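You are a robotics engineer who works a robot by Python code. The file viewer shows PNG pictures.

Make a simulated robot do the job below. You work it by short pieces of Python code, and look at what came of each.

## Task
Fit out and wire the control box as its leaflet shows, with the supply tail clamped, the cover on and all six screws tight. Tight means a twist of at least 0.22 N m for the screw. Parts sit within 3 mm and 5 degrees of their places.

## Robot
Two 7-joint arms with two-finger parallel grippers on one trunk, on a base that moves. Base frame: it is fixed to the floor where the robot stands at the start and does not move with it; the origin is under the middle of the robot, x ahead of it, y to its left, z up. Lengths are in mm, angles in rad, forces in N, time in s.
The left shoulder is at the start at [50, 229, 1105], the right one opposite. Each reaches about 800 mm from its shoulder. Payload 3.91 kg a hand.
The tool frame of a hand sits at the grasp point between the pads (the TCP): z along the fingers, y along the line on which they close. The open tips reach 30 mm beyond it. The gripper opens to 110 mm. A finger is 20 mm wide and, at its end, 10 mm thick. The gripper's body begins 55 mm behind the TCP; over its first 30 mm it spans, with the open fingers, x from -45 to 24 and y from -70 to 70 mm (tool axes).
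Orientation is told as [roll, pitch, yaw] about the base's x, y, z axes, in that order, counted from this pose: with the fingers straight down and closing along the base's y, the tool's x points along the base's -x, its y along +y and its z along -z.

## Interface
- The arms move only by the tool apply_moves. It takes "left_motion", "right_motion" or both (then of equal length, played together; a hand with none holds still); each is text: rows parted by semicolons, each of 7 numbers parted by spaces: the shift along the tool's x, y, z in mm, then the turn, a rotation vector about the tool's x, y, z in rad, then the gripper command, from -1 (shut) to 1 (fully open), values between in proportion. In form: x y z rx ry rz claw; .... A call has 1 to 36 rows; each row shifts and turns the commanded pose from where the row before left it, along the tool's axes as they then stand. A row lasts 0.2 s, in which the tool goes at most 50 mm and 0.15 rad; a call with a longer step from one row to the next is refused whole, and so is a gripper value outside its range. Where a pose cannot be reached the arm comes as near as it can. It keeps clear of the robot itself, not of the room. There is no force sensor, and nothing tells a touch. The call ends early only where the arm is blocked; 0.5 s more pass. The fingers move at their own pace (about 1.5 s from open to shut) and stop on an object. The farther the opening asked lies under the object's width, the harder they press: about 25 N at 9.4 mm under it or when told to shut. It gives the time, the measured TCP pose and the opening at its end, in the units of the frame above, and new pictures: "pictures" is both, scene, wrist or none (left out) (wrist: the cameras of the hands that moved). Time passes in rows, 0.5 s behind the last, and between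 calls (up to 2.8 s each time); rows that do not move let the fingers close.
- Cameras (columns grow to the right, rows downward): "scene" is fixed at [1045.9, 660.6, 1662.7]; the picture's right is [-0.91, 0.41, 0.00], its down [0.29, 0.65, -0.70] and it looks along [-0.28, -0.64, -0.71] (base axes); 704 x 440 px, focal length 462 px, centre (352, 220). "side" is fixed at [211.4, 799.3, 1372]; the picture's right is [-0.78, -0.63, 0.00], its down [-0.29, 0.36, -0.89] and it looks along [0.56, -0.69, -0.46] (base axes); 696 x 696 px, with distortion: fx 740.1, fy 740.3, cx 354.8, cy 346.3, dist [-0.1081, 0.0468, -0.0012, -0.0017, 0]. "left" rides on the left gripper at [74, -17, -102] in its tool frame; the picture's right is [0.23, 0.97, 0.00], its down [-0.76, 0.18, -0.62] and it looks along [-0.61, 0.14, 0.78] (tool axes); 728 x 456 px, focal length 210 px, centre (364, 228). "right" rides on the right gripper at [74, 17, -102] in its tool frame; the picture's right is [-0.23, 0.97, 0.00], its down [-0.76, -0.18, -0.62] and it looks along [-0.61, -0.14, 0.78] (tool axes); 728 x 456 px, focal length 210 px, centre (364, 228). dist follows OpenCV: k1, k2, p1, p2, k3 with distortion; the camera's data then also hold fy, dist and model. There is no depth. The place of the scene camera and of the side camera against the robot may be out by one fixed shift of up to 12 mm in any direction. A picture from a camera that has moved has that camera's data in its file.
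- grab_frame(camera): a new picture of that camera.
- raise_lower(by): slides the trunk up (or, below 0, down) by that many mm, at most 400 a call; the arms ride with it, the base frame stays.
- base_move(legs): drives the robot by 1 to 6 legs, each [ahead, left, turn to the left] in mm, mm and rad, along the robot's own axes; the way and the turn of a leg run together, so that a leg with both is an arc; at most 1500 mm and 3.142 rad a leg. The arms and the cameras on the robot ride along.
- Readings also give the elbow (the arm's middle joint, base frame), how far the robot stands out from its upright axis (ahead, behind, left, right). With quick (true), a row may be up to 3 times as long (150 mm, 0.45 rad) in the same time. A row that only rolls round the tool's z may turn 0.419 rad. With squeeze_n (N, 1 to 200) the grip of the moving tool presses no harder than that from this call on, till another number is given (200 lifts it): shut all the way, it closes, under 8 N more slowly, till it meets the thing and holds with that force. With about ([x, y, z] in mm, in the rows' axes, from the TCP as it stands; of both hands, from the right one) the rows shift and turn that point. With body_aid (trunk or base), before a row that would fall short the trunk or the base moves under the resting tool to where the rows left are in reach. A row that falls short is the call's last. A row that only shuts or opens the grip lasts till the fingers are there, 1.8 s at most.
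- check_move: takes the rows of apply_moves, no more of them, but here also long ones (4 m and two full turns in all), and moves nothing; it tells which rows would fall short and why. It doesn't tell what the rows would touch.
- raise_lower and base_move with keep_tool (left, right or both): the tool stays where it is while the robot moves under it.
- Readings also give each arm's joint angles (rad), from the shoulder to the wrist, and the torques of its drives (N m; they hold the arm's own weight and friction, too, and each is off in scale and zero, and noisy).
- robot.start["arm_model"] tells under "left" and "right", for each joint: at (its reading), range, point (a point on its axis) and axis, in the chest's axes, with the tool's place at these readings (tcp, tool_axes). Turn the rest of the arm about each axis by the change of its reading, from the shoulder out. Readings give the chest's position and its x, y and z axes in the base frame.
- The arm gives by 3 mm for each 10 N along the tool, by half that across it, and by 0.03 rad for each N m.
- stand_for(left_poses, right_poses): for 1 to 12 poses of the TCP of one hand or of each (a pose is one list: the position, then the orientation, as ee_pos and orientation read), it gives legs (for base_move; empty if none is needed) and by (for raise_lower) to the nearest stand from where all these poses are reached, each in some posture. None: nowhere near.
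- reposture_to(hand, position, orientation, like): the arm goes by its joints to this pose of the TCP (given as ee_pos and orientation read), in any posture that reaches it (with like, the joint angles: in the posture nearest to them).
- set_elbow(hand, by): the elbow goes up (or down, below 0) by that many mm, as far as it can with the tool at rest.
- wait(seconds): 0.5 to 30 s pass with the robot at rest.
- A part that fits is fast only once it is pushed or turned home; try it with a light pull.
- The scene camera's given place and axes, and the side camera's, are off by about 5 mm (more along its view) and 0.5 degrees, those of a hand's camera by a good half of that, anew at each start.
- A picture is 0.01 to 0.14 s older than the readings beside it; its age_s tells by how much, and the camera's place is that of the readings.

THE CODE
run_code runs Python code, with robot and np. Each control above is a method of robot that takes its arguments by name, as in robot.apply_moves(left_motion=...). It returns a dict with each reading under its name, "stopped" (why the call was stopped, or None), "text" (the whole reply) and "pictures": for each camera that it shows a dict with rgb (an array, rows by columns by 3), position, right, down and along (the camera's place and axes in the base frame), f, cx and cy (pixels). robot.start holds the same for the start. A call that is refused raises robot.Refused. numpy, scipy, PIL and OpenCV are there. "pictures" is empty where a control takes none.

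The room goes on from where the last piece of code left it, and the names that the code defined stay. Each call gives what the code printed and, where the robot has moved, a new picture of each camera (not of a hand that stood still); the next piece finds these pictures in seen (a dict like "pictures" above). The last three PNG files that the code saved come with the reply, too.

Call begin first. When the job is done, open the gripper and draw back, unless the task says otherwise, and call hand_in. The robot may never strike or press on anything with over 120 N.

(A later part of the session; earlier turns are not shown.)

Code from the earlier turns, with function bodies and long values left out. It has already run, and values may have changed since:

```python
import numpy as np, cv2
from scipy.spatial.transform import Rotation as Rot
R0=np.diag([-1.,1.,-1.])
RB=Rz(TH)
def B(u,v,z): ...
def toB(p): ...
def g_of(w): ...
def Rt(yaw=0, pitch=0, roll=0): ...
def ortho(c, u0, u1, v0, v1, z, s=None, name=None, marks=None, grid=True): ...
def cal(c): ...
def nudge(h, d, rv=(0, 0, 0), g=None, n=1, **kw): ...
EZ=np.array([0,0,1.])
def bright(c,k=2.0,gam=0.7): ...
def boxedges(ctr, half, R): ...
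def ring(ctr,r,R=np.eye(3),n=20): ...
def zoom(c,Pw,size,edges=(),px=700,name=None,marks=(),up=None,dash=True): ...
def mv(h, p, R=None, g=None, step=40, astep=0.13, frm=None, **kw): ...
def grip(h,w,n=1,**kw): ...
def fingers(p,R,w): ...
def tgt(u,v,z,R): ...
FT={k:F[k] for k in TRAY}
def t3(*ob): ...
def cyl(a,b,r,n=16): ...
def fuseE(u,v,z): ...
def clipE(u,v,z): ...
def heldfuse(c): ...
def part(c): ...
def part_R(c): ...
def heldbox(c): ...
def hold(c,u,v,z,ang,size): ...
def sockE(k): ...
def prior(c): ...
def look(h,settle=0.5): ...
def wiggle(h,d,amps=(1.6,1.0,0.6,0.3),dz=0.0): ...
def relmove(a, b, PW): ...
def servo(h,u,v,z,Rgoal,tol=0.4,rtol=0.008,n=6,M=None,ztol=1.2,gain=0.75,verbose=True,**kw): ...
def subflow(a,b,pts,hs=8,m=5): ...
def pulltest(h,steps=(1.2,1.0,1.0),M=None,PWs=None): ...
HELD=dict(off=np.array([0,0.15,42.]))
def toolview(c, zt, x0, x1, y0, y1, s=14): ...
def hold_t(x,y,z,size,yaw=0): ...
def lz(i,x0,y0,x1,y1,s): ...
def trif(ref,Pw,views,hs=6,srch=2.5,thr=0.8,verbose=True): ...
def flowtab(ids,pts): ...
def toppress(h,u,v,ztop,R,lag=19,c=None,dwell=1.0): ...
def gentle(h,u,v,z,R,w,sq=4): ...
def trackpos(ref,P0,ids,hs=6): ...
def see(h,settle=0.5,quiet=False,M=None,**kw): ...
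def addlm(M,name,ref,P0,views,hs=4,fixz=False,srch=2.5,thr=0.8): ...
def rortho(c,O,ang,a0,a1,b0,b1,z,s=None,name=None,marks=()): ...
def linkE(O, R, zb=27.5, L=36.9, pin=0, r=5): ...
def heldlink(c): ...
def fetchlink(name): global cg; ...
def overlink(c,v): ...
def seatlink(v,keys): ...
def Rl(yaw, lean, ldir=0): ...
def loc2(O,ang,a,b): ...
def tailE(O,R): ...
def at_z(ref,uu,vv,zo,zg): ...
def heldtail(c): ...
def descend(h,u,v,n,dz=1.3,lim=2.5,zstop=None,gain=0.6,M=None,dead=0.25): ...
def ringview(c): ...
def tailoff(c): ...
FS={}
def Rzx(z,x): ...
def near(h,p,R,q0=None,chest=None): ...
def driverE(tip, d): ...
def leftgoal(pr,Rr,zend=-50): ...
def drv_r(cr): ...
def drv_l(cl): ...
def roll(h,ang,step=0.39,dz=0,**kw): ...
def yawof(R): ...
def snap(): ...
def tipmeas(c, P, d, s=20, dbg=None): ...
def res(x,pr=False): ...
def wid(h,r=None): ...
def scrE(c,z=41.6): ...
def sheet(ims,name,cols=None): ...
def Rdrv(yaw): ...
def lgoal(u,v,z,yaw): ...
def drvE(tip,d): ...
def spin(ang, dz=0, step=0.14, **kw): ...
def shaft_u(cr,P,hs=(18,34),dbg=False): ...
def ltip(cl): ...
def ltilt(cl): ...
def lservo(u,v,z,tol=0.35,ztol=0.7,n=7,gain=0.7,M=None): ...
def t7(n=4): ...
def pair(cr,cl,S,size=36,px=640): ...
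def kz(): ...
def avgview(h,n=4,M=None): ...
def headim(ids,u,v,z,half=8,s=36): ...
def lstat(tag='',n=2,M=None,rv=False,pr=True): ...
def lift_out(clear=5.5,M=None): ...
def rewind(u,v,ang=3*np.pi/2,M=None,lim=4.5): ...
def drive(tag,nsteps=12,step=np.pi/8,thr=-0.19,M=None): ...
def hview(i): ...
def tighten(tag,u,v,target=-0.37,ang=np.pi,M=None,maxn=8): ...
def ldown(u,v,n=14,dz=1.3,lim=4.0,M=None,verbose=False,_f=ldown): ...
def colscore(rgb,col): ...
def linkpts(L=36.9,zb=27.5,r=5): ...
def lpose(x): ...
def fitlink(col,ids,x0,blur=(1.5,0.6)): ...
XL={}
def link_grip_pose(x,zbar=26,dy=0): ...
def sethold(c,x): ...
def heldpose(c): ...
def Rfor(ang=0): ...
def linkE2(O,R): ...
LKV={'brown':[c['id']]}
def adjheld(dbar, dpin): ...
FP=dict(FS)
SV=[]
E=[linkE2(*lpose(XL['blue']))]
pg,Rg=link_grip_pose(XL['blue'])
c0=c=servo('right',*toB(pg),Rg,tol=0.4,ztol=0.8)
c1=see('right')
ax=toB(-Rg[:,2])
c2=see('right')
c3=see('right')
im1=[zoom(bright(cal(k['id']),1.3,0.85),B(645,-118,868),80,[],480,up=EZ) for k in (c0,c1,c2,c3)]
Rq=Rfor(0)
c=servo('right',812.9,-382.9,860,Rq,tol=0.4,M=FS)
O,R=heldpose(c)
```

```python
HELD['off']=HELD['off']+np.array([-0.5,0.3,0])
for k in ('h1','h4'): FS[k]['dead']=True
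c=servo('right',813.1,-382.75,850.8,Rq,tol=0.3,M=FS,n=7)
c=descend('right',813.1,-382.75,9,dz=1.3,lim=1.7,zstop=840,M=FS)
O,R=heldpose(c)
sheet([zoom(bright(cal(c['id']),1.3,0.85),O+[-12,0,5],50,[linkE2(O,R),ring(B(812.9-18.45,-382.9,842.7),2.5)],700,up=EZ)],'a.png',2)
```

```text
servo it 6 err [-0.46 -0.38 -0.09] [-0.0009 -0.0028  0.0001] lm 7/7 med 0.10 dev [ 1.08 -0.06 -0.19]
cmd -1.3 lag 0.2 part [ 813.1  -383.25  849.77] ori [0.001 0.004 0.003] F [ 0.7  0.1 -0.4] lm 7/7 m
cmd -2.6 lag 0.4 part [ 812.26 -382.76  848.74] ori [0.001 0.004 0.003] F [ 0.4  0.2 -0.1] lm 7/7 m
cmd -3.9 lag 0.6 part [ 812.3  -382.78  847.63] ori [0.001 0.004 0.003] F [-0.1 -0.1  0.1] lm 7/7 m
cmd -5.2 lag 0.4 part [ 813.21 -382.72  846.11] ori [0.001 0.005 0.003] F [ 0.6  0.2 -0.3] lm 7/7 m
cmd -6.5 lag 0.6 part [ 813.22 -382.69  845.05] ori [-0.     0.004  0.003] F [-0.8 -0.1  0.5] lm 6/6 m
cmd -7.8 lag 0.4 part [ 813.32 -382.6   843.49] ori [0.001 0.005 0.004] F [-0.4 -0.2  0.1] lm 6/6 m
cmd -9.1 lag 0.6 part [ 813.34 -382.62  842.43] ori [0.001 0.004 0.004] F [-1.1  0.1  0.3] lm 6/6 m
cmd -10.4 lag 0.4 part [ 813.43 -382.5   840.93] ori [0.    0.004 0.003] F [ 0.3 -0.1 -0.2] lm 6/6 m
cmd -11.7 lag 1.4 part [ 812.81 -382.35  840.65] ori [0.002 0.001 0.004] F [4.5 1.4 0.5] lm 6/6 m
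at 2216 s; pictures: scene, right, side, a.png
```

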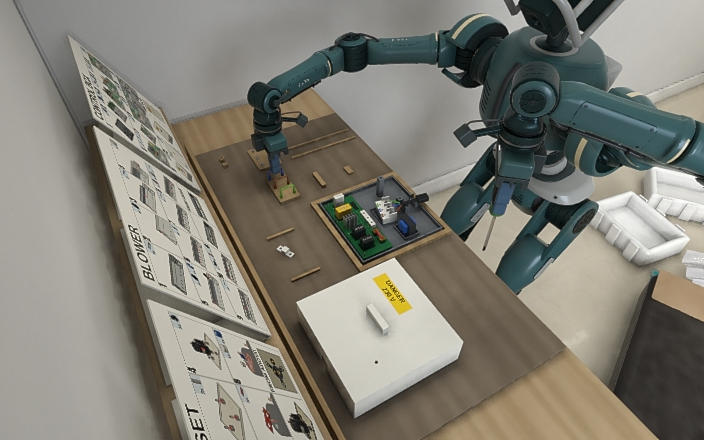

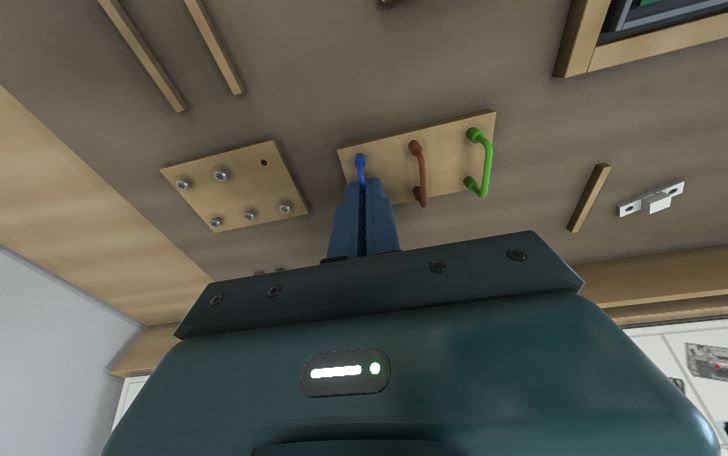

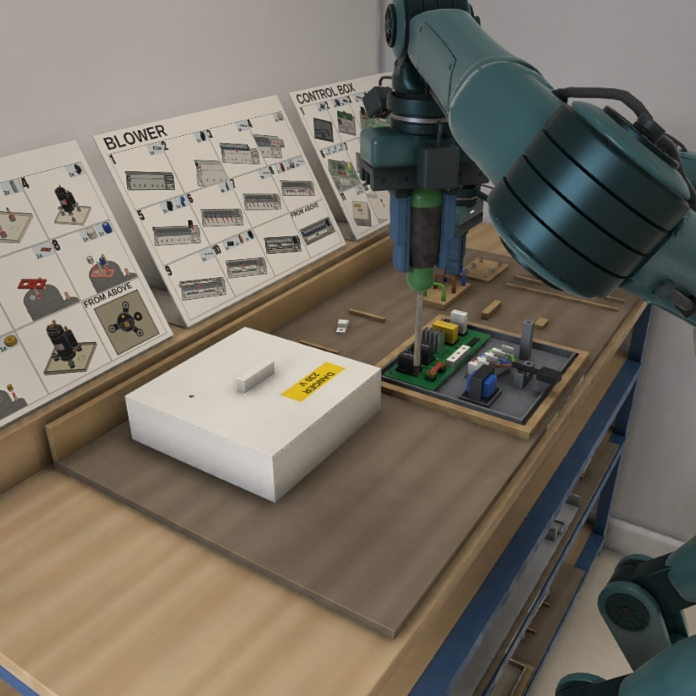

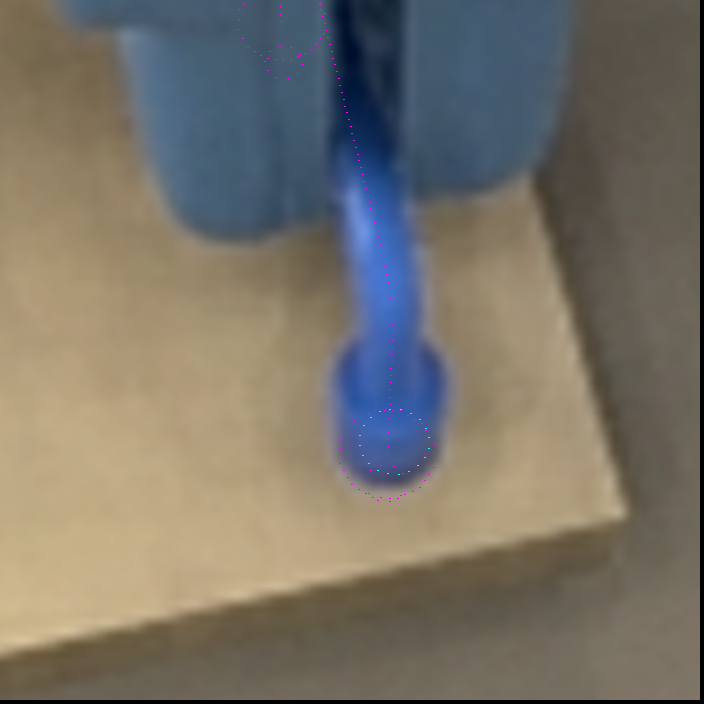

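```python
nudge('right',(0,0,1.0)); grip('right',12); nudge('right',(0,0,20),n=3)
c=see('right',M=FS); LKV['blue']=[c['id']]
nudge('right',(0,0,50),n=2)
HELD.clear(); hold_t(0,0,0,(1,1,1))
mv('right',B(720,-220,965),Rt(-0.8),g=g_of(100))
for k in ('p_h1','p_h2','p_h3'): FT[k]['dead']=False
SV=[]
for (u,v,z,yw) in [(660,-121,935,0),(625,-125,935,0),(625,-121,935,-0.8),(615,-140,935,-np.pi/2),(615,-95,935,-np.pi/2),(610,-121,935,-2.6)]:
    mv('right',B(u,v,z),Rt(yw)); k=see('right'); SV.append(k['id'])
sheet([ortho(bright(cal(i),1.3,0.85),520,665,-170,-70,858,s=6.4) for i in SV],'a.png',3)
```

```text
view 1219 tcp [ 812.71 -383.61  915.53] ori [0.001  0.0037 0.0028] w 11.6 lm 7/7 med 0.13 dev [ 0.27  0.18 -0.08]
view 1220 tcp [ 660.68 -119.75  935.99] ori [ 0.0002  0.0053 -0.0001] w 99.7 lm 17/17 med 0.12 dev [0.16 0.99 0.39]
view 1221 tcp [ 623.44 -126.63  934.  ] ori [ 0.0042 -0.0076 -0.001 ] w 99.7 lm 14/15 med 0.19 dev [ 0.12  0.96 -0.34]
view 1222 tcp [ 625.76 -120.    935.5 ] ori [-0.0034  0.0023 -0.7926] w 99.7 lm 18/20 med 0.18 dev [ 0.27  0.73 -0.65]
view 1223 tcp [ 614.93 -138.61  934.3 ] ori [-0.003   0.0007 -1.5673] w 99.7 lm 14/14 med 0.09 dev [-0.26  1.48 -0.08]
view 1224 tcp [613.25 -94.37 934.31] ori [-0.0019  0.0025 -1.5659] w 99.7 lm 13/14 med 0.16 dev [ 0.52  1.22 -0.43]
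view 1225 tcp [ 610.77 -121.59  935.92] ori [-0.0034  0.0027 -2.5981] w 99.7 lm 17/19 med 0.14 dev [-0.14  0.45 -0.63]
at 2236 s; pictures: scene, right, side, a.png
```

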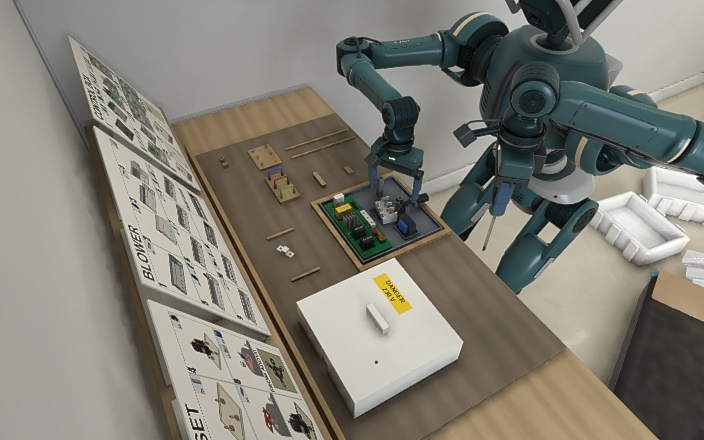

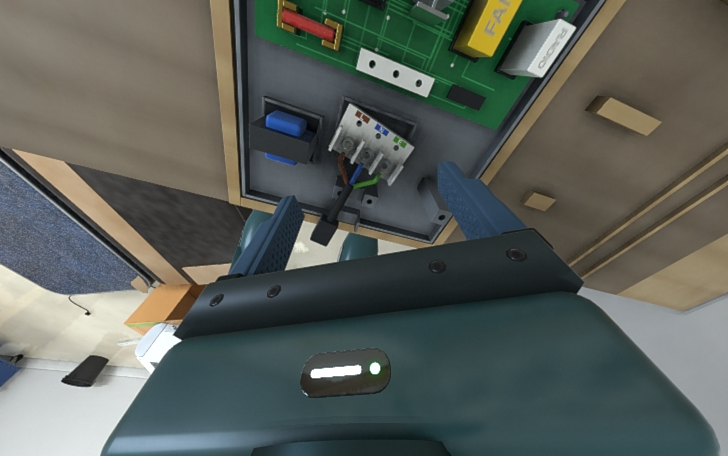

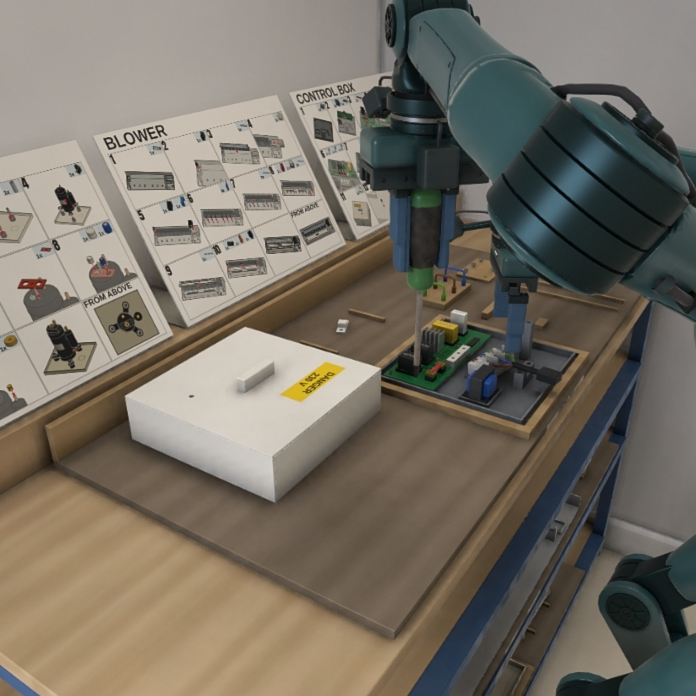

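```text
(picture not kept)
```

```python
BM={}
for nm,P0,hs in [('k1',(642.7,-106.2,858),4),('k2',(638.8,-123.7,858),4),('k3',(634.9,-141.4,858),4),('cfl',(652.9,-95.2,857.5),4),('cfr',(640,-156,857.5),4),('s2',(622.3,-119.6,859.5),4),('s3',(618.5,-137.4,859.5),4)]:
    addlm(BM,nm,SV[0],P0,SV,hs=hs)
addlm(BM,'fork',SV[1],at_z(SV[1],594,-113,858,863),SV,hs=5,srch=4)
addlm(BM,'slR',SV[1],at_z(SV[1],549,-113,858,874),SV,hs=4,srch=4)
addlm(BM,'slL',SV[1],at_z(SV[1],552.5,-93.5,858,874),SV,hs=4,srch=4)
NOM={'k1':(643.9,-103.75,852.9),'k2':(643.9,-121.8,852.9),'k3':(643.9,-139.8,852.9),'s2':(625.8,-121.8,854.2),'s3':(625.8,-139.8,854.2)}
def kabsch(A,Bm):
    a,b=A.mean(0),Bm.mean(0); U,S_,Vt=np.linalg.svd((Bm-b).T@(A-a)); D=np.diag([1,1,np.sign(np.linalg.det(U@Vt))]); R=U@D@Vt
    return R,b-R@a
A_=np.array([NOM[k] for k in NOM]); B_=np.array([toB(BM[k]['P']) for k in NOM])
Rb_,tb_=kabsch(A_,B_); print(np.round(Rot.from_matrix(Rb_).as_euler('xyz'),3),np.round(A_@Rb_.T+tb_-B_,2))
for k in ('cfl','cfr','fork','slR','slL'):
    if k in BM: print(k,np.round(Rb_.T@(toB(BM[k]['P'])-tb_),1))
```

```text
k1 [ 642.83 -106.16  857.5 ] [1220, 1221, 1222, 1223, 1224, 1225] [0.05 0.04 0.11 0.06 0.08 0.04]
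k2 [ 638.73 -123.65  858.14] [1220, 1221, 1222, 1223, 1224, 1225] [0.04 0.07 0.17 0.05 0.06 0.11]
k3 [ 634.7  -141.19  858.87] [1220, 1221, 1222, 1223, 1224, 1225] [0.04 0.03 0.12 0.04 0.01 0.11]
cfl [653.57 -94.97 855.6 ] [1220, 1221, 1222, 1223, 1224, 1225] [0.14 0.2  0.22 0.08 0.63 0.53]
cfr [ 639.73 -155.7   858.53] [1220, 1221, 1222, 1223, 1224, 1225] [0.02 0.02 0.1  0.07 0.01 0.08]
s2 [ 621.67 -119.22  862.74] [1220, 1221] [0.09 0.09]
s3 too few
fork [ 591.96 -112.79  865.67] [1221, 1220, 1222, 1223, 1224, 1225] [0.19 0.13 0.15 0.14 0.16 0.07]
slR [ 549.16 -112.89  872.87] [1221, 1222] [0.09 0.09]
slL too few
Traceback (most recent call last):
  File "code241", line 11, in <module>
    A_=np.array([NOM[k] for k in NOM]); B_=np.array([toB(BM[k]['P']) for k in NOM])
                                                         ~~^^^
KeyError: 's3'
at 2236 s; pictures: none, as the robot has not moved
```

```python
NOM={'k1':(643.9,-103.75,852.9),'k2':(643.9,-121.8,852.9),'k3':(643.9,-139.8,852.9),'slR':(552.8,-131.8,862),'cfr':(652.0,-152.8,852.9)}
A_=np.array([NOM[k] for k in NOM]); B_=np.array([toB(BM[k]['P']) for k in NOM])
def kabsch(A,Bm):
    a,b=A.mean(0),Bm.mean(0); U,S_,Vt=np.linalg.svd((Bm-b).T@(A-a)); D=np.diag([1,1,np.sign(np.linalg.det(U@Vt))]); R=U@D@Vt
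    return R,b-R@a
Rb_,tb_=kabsch(A_,B_); print(np.round(Rot.from_matrix(Rb_).as_euler('xyz'),3),np.round(A_@Rb_.T+tb_-B_,2))
for k in ('cfl','cfr','fork','slR'): print(k,np.round(Rb_.T@(toB(BM[k]['P'])-tb_),1))
BC=np.array([634.3,-121.8,852.9])
Ob=RB@(Rb_@BC+tb_); Rblk=RB@Rb_
def blockE(O,R):
    E=boxedges(O+R@[0,0,-7],np.array([18,31,7]),R)
    for v in (18,0,-18): E=E+ring(O+R@[9.6,v,0],2,R,10)
    return E
Rg=Rblk@R0; pg=Ob+Rblk@[3,0,-8]-31*Rg[:,2]
print(toB(Ob),toB(pg))
sheet([zoom(bright(cal(i),1.3,0.85),B(605,-112,862),160,[blockE(Ob,Rblk),tailE(Ob+Rblk@[-8.5,0,0],Rblk),fingers(pg,Rg,70)],900,up=EZ) for i in (SV[1],SV[2],SV[4],SV[5])],'a.png',2)
```

```text
[-0.032  0.06  -0.228] [[ 0.09  0.03  0.02]
 [ 0.16 -0.06 -0.03]
 [ 0.16 -0.06 -0.18]
 [-0.51  0.12  0.09]
 [ 0.1  -0.03  0.09]]
cfl [651.9 -90.4 851.9]
cfr [ 651.9 -152.8  852.8]
fork [ 595.4 -121.9  857.6]
slR [ 553.3 -131.8  861.9]
[ 629.55021514 -121.54695532  858.68262741] [ 633.97445281 -121.81102787  881.45006878]
at 2236 s; pictures: a.png
```

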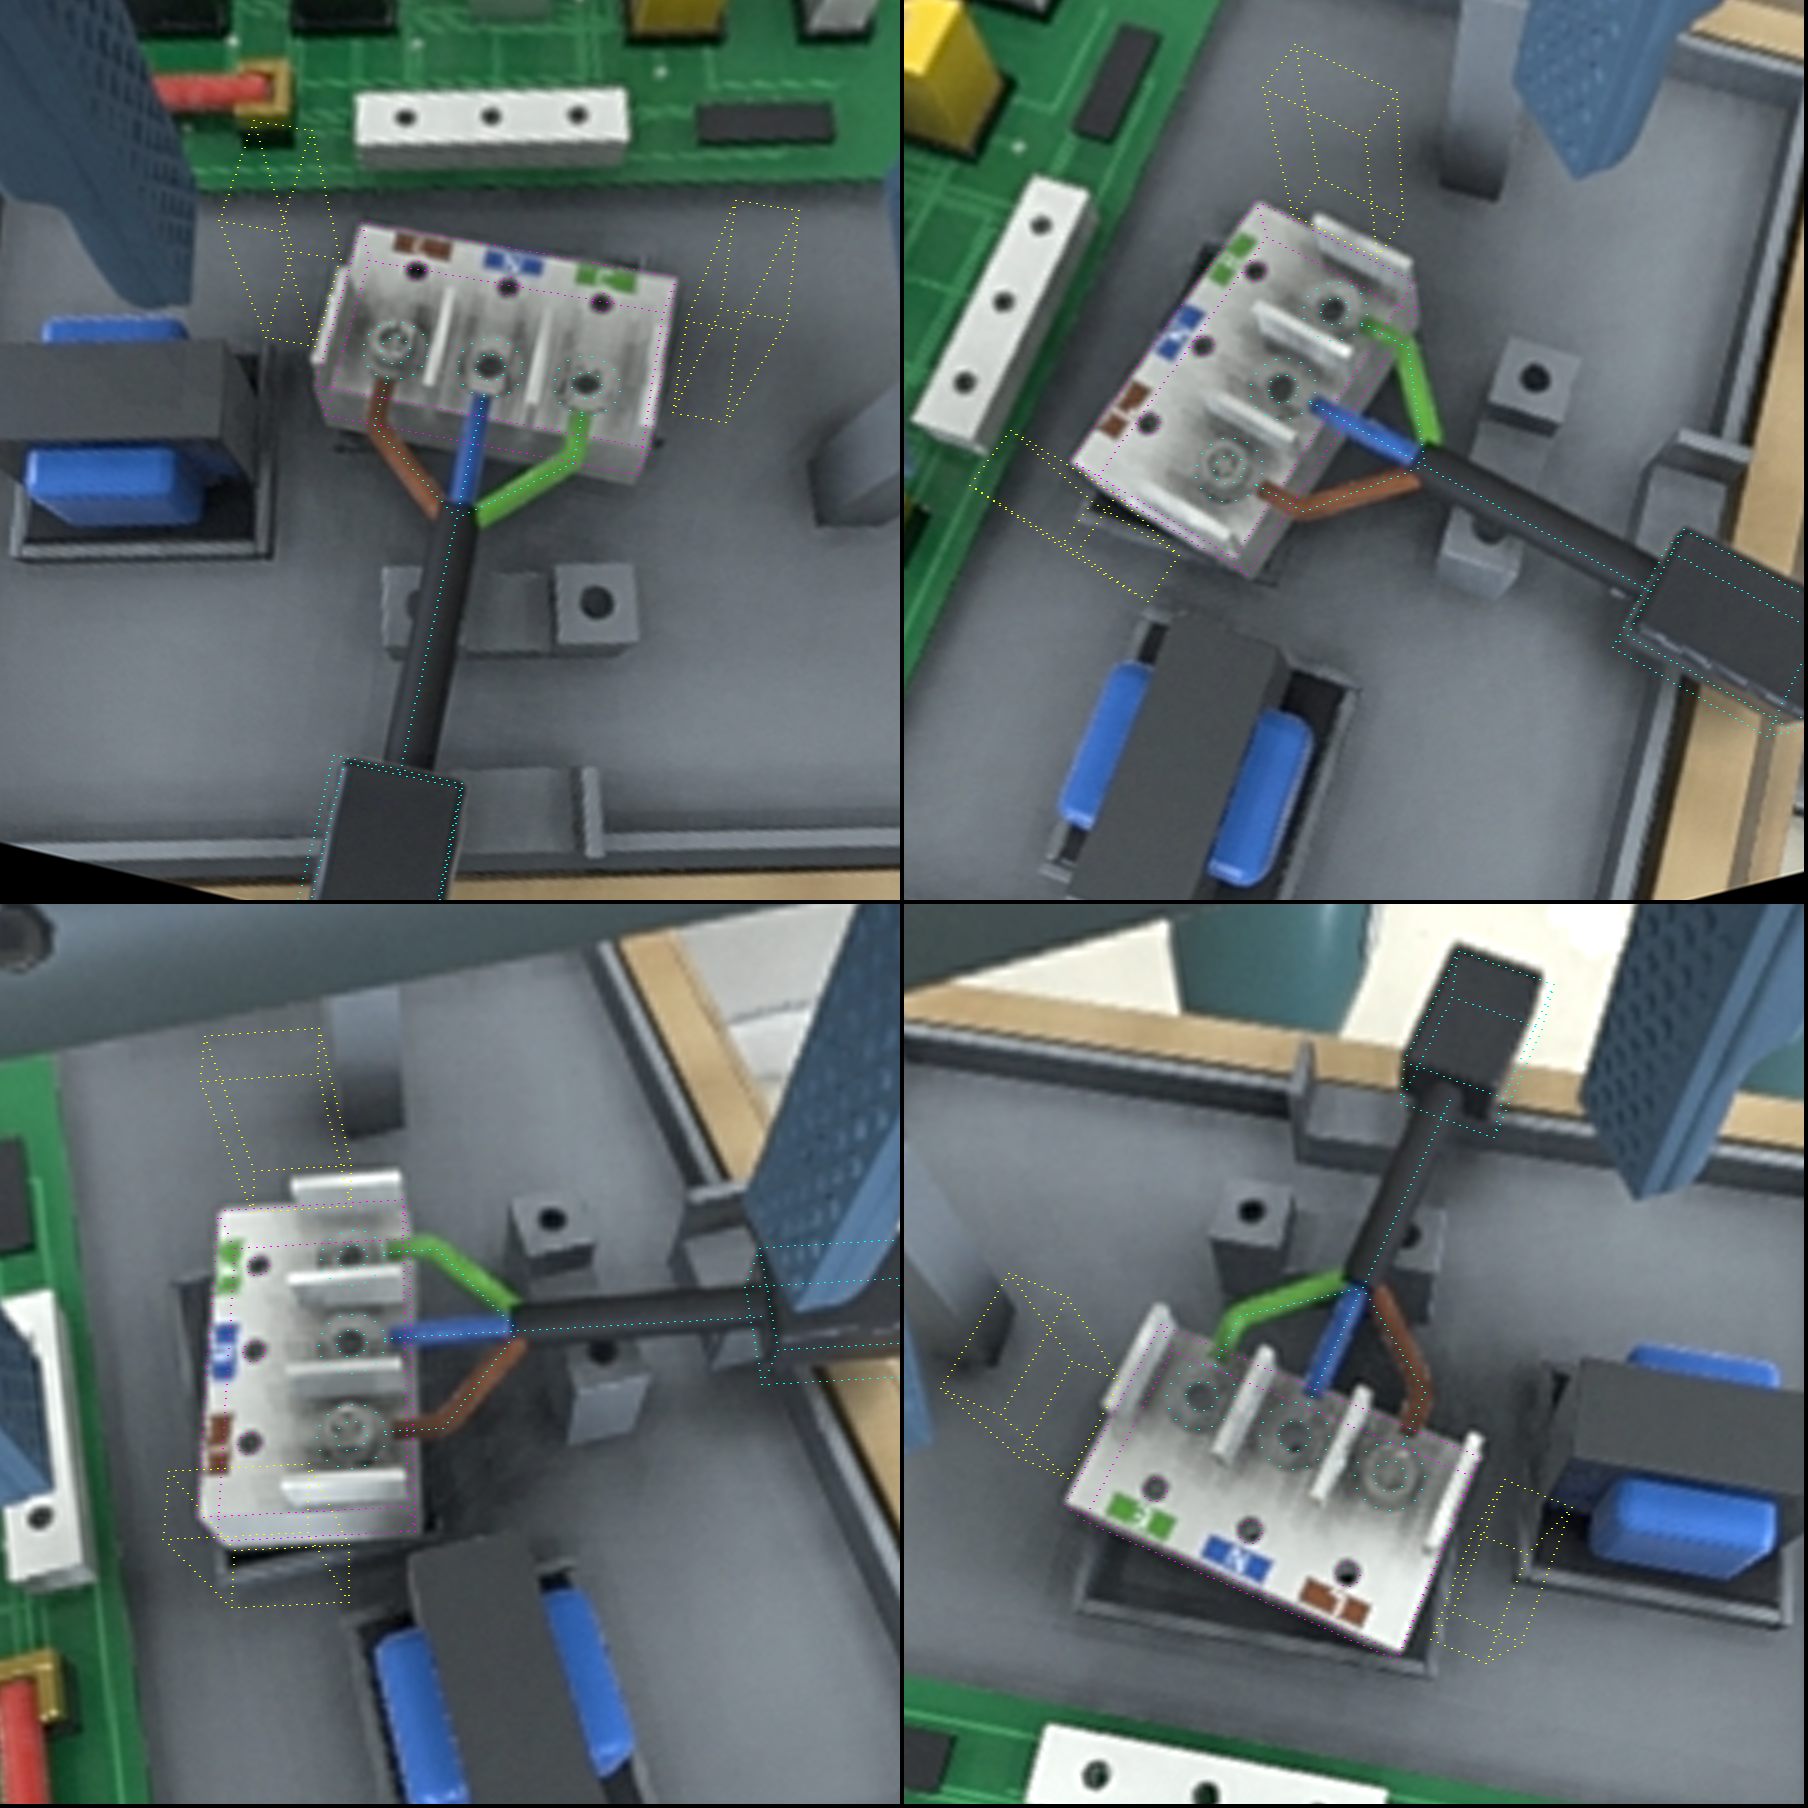

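```python
mv('right',B(625,-121,945),Rt(-1.2),g=g_of(70))
mv('right',pg-50*Rg[:,2],Rg)
c=servo('right',*toB(pg-22*Rg[:,2]),Rg,tol=0.6)
c0=c=servo('right',*toB(pg),Rg,tol=0.4,ztol=0.8)
grip('right',0,squeeze_n=200)
c1=see('right')
HELD.clear(); HELD.update(off=c1['R'].T@(Ob-c1['tcp']),Rp=c1['R'].T@Rblk,size=(36,62,14))
nudge('right',(0,0,4),n=3); c2=see('right')
nudge('right',(0,0,8),n=3); c3=see('right')
def blkview(k,px=640,size=120):
    O,R=heldpose(k); return zoom(bright(cal(k['id']),1.3,0.85),O+R@[-25,0,0],size,[blockE(O,R),tailE(O+R@[-8.5,0,0],R)],px,up=EZ)
sheet([blkview(k,900) for k in (c1,c3)],'a.png',2)
```

```text
servo it 2 err [-0.16  0.29 -0.9 ] [0.0057 0.0008 0.0004] lm 16/17 med 0.22 dev [ 0.13  0.64 -0.22]
  servo it 1 err [-0.16  0.    0.35] [ 0.0006 -0.0007  0.001 ] lm 7/9 med 0.25 dev [-0.18  0.81  1.14]
view 1231 tcp [ 634.22 -121.57  881.45] ori [-0.0311  0.0597 -0.2282] w 61.2 lm 11/12 med 0.16 dev [-0.17  0.93  1.34]
view 1232 tcp [ 633.36 -121.08  885.1 ] ori [-0.0315  0.0592 -0.2274] w 61.2 lm 10/11 med 0.12 dev [ 0.19  0.01 -0.17]
view 1233 tcp [ 633.95 -122.04  893.5 ] ori [-0.0313  0.059  -0.2279] w 61.2 lm 12/14 med 0.18 dev [0.58 1.1  0.35]
at 2251 s; pictures: scene, right, side, a.png
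```

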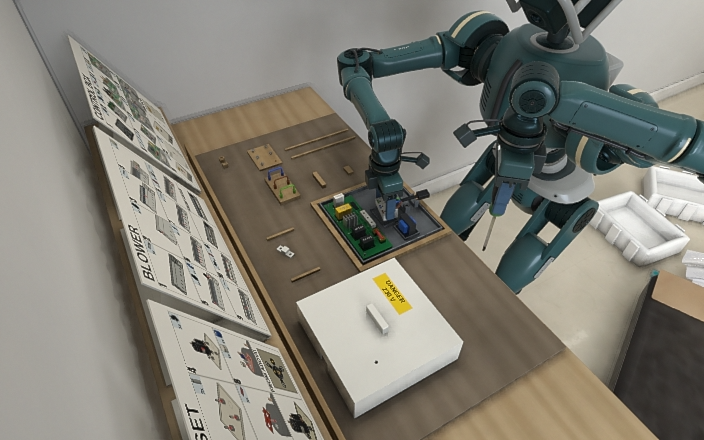

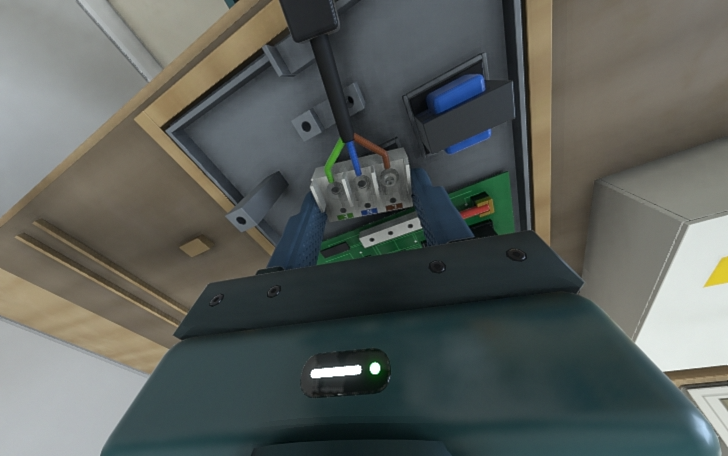

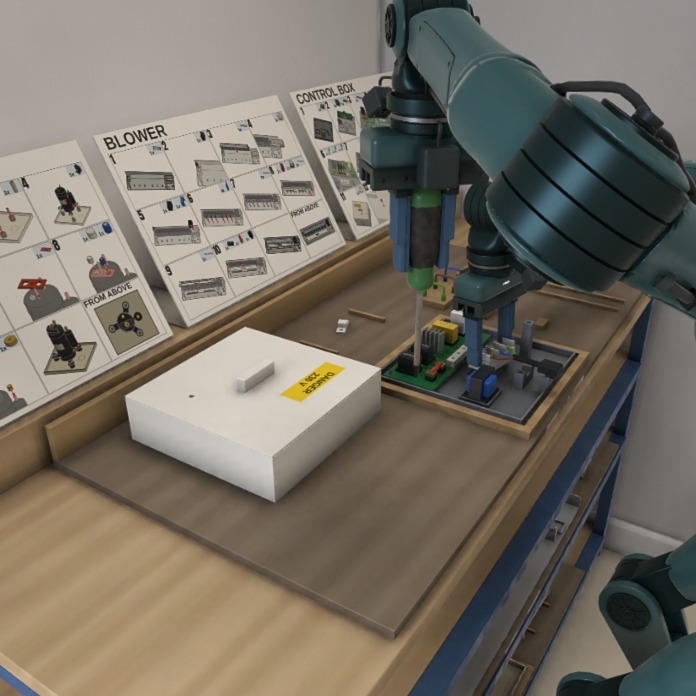

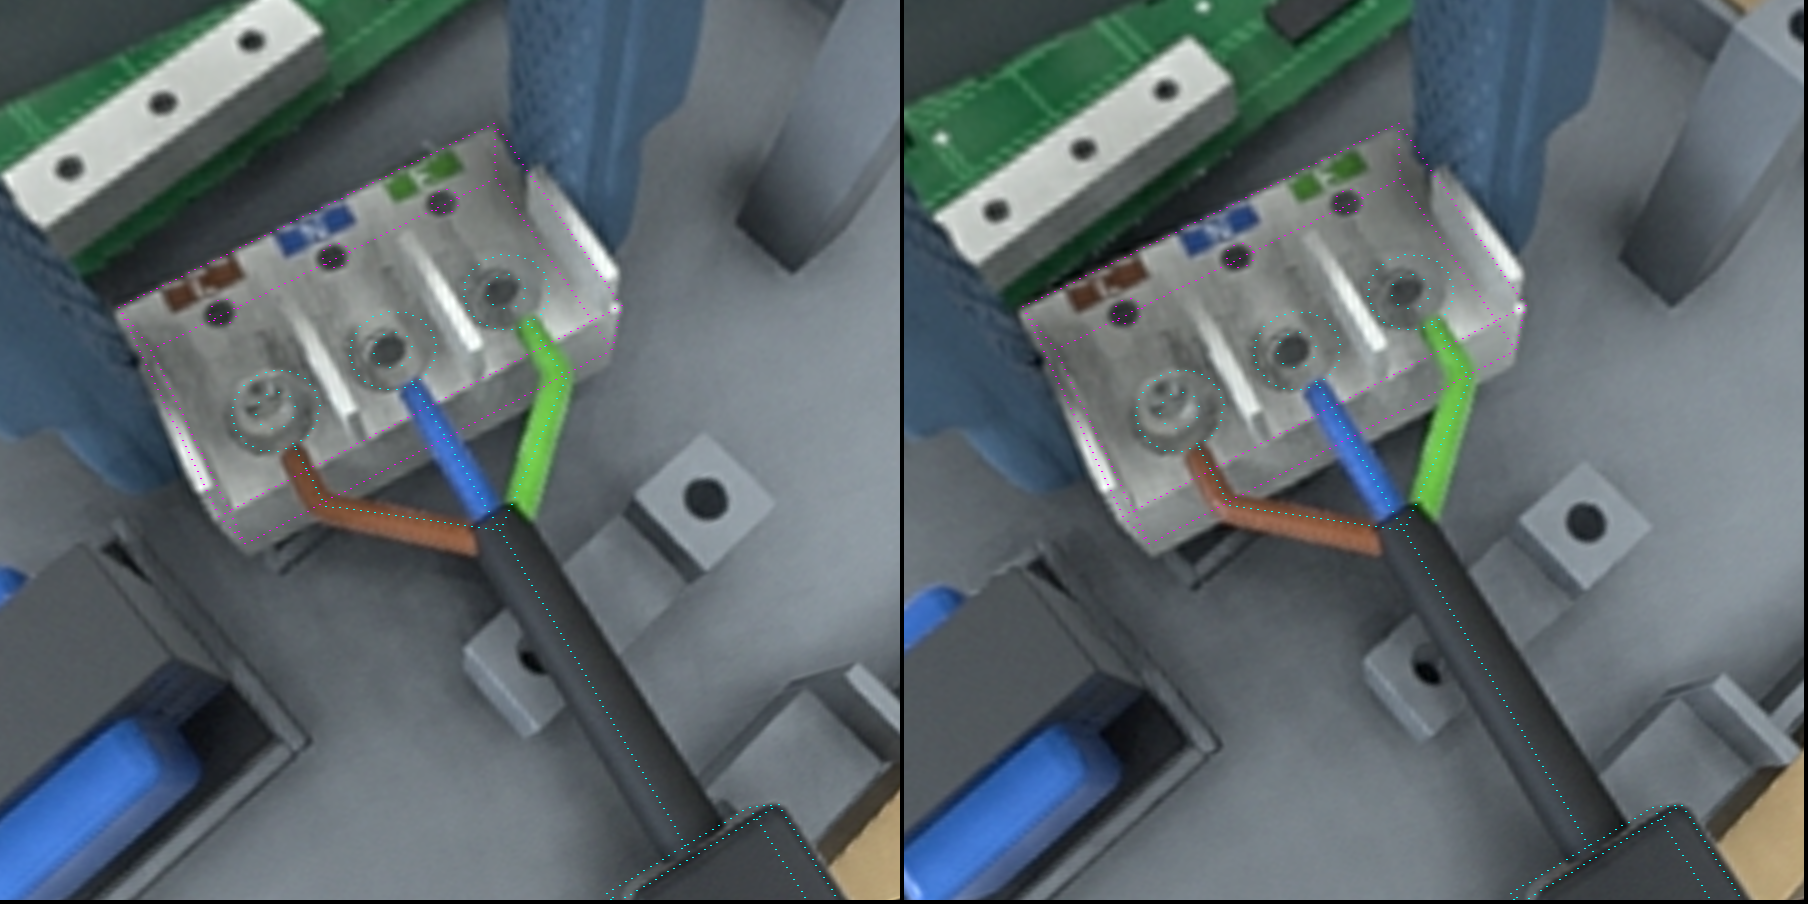

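```python
Rq=Rfor(0)
for k in ('clL','bl'): FT[k]['dead']=False
mv('right',tgt(634.3,-121.8,872,Rq),Rq,frm=c3,step=5,astep=0.04)
c=servo('right',634.3,-121.8,867,Rq,tol=0.35,rtol=0.004,n=7)
cq=c
sheet([blkview(c,900,150),ortho(bright(cal(c['id']),1.3,0.85),520,665,-170,-70,859,s=6.2)],'a.png',2)
```

```text
servo it 6 err [-0.94 -0.73  0.36] [-0.0013  0.0027  0.0021] lm 9/12 med 0.18 dev [ 0.23  0.3  -0.49]
at 2260 s; pictures: scene, right, side, a.png
```

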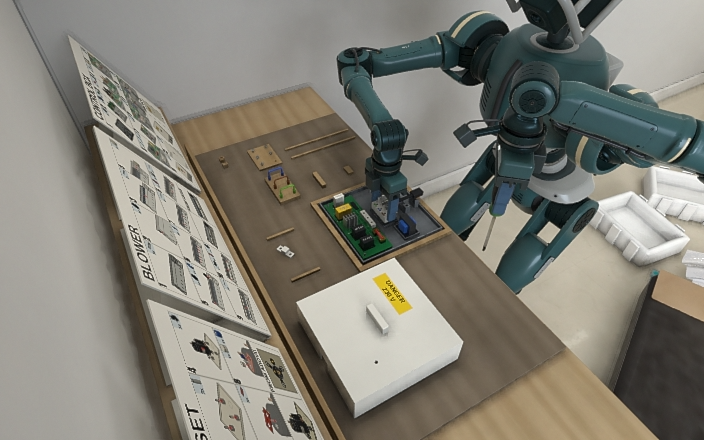

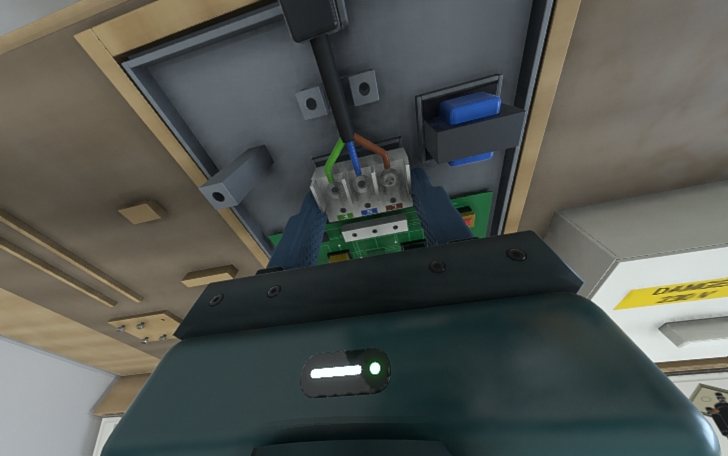

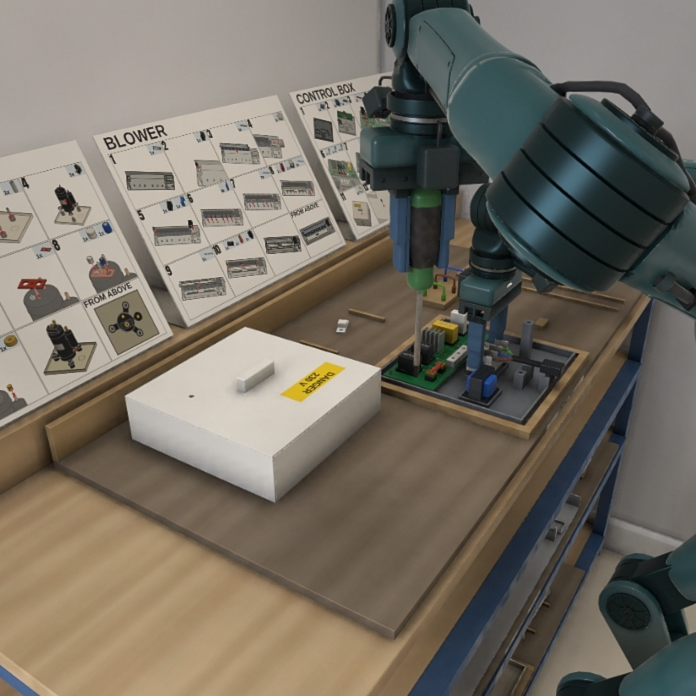

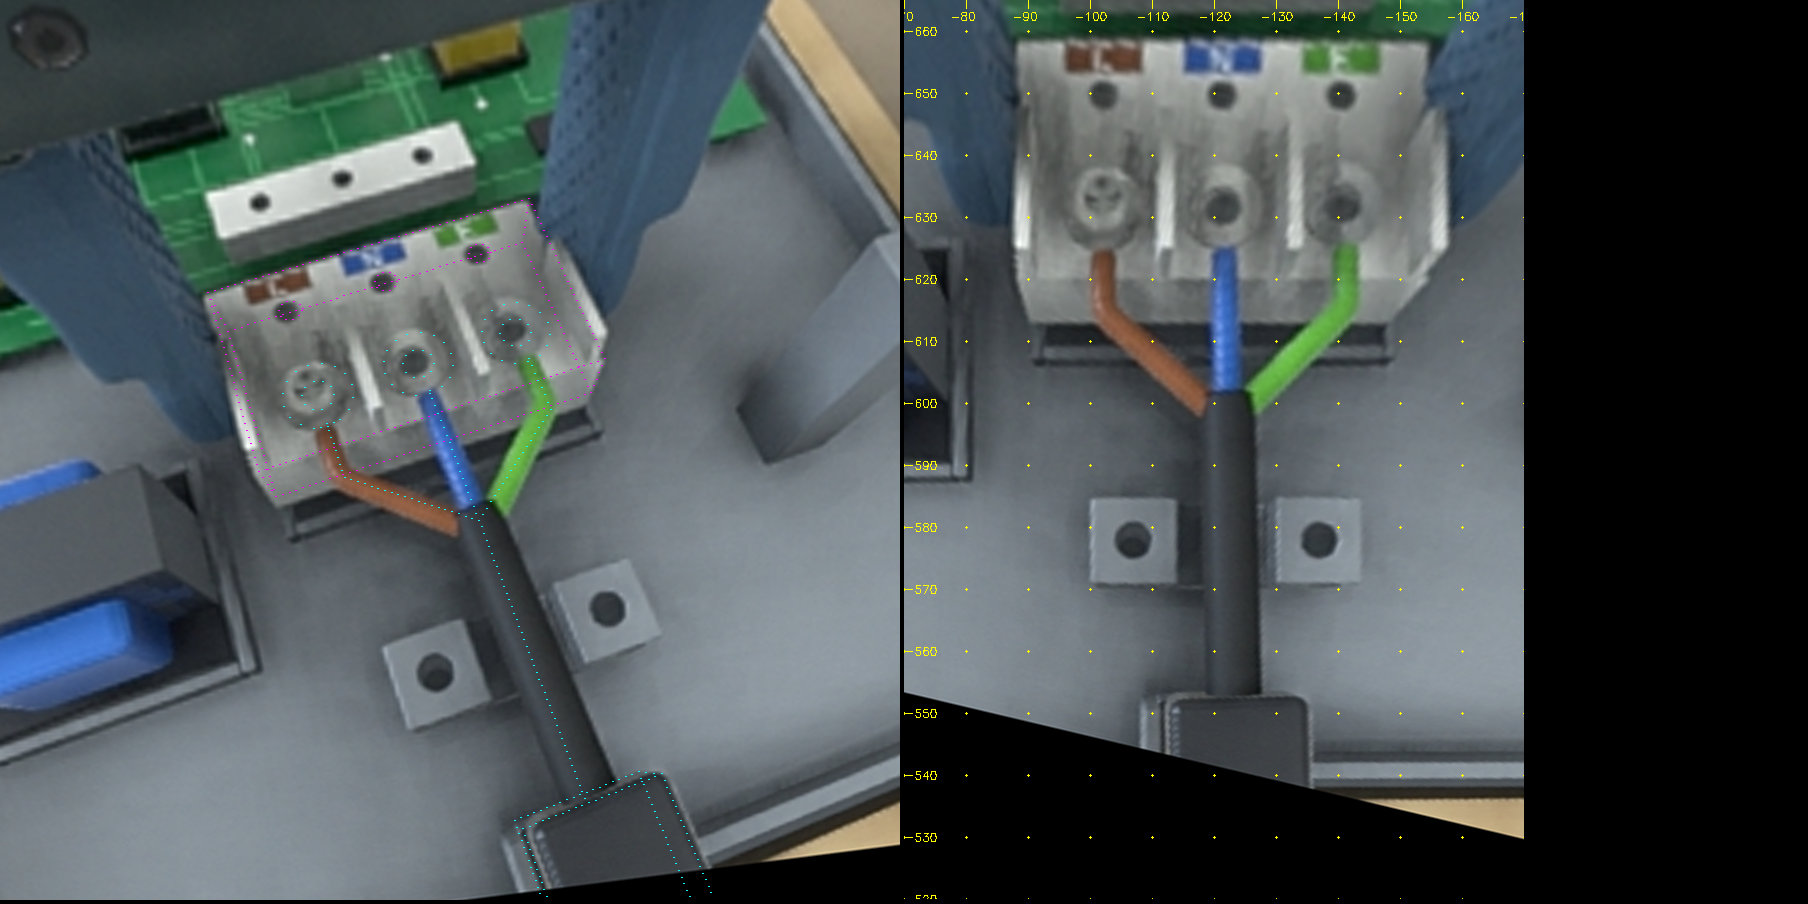

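```python
c=descend('right',634.3,-121.7,12,dz=1.4,lim=2.0,zstop=852.0)
sheet([blkview(c,900,150),ortho(bright(cal(c['id']),1.3,0.85),520,665,-170,-70,853,s=6.2)],'a.png',2)
```

```text
cmd -1.4 lag 0.1 part [ 634.92 -122.08  865.3 ] ori [ 0.002 -0.002 -0.003] F [-0.7 -1.1  0. ] lm 11/12
cmd -2.8 lag 0.2 part [ 634.07 -121.54  864.  ] ori [ 0.003 -0.003 -0.003] F [ 0.1  0.4 -0.2] lm 10/11
cmd -4.2 lag 0.2 part [ 634.13 -121.53  862.67] ori [ 0.002 -0.003 -0.003] F [ 0.4 -0.1 -0.4] lm 10/11
cmd -5.6 lag 0.4 part [ 634.18 -121.47  861.44] ori [ 0.002 -0.003 -0.003] F [ 0.2 -0.4 -0.4] lm 11/11
cmd -7.0 lag 0.5 part [ 634.23 -121.43  860.11] ori [ 0.002 -0.003 -0.003] F [-0.4 -0.7  0.3] lm 10/11
cmd -8.4 lag 0.6 part [ 633.84 -122.1   858.83] ori [ 0.003 -0.002 -0.005] F [ 0.6  1.2 -0.6] lm 10/11
cmd -9.8 lag 0.6 part [ 633.99 -122.06  857.48] ori [ 0.003 -0.003 -0.004] F [ 1.   0.6 -0.7] lm 9/11 
cmd -11.2 lag 1.8 part [ 634.44 -122.05  857.23] ori [ 0.001 -0.003 -0.005] F [-0.1 -1.7  1.7] lm 10/11
cmd -12.6 lag 1.1 part [ 634.62 -122.48  855.12] ori [ 0.001 -0.003 -0.007] F [ 1.4 -0.7 -0.4] lm 10/10
cmd -14.0 lag 1.7 part [ 634.55 -122.36  854.31] ori [-0.002 -0.003 -0.005] F [ 1.5 -2.6  0.5] lm 10/10
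cmd -15.4 lag 1.0 part [ 634.5  -122.76  852.26] ori [-0.003 -0.01  -0.005] F [ 1.6 -5.3  1.3] lm 9/10 
cmd -16.8 lag 2.4 part [ 634.52 -122.75  852.22] ori [-0.003 -0.009 -0.005] F [ 0.3 -6.8  3. ] lm 9/10
at 2274 s; pictures: scene, right, side, a.png
```

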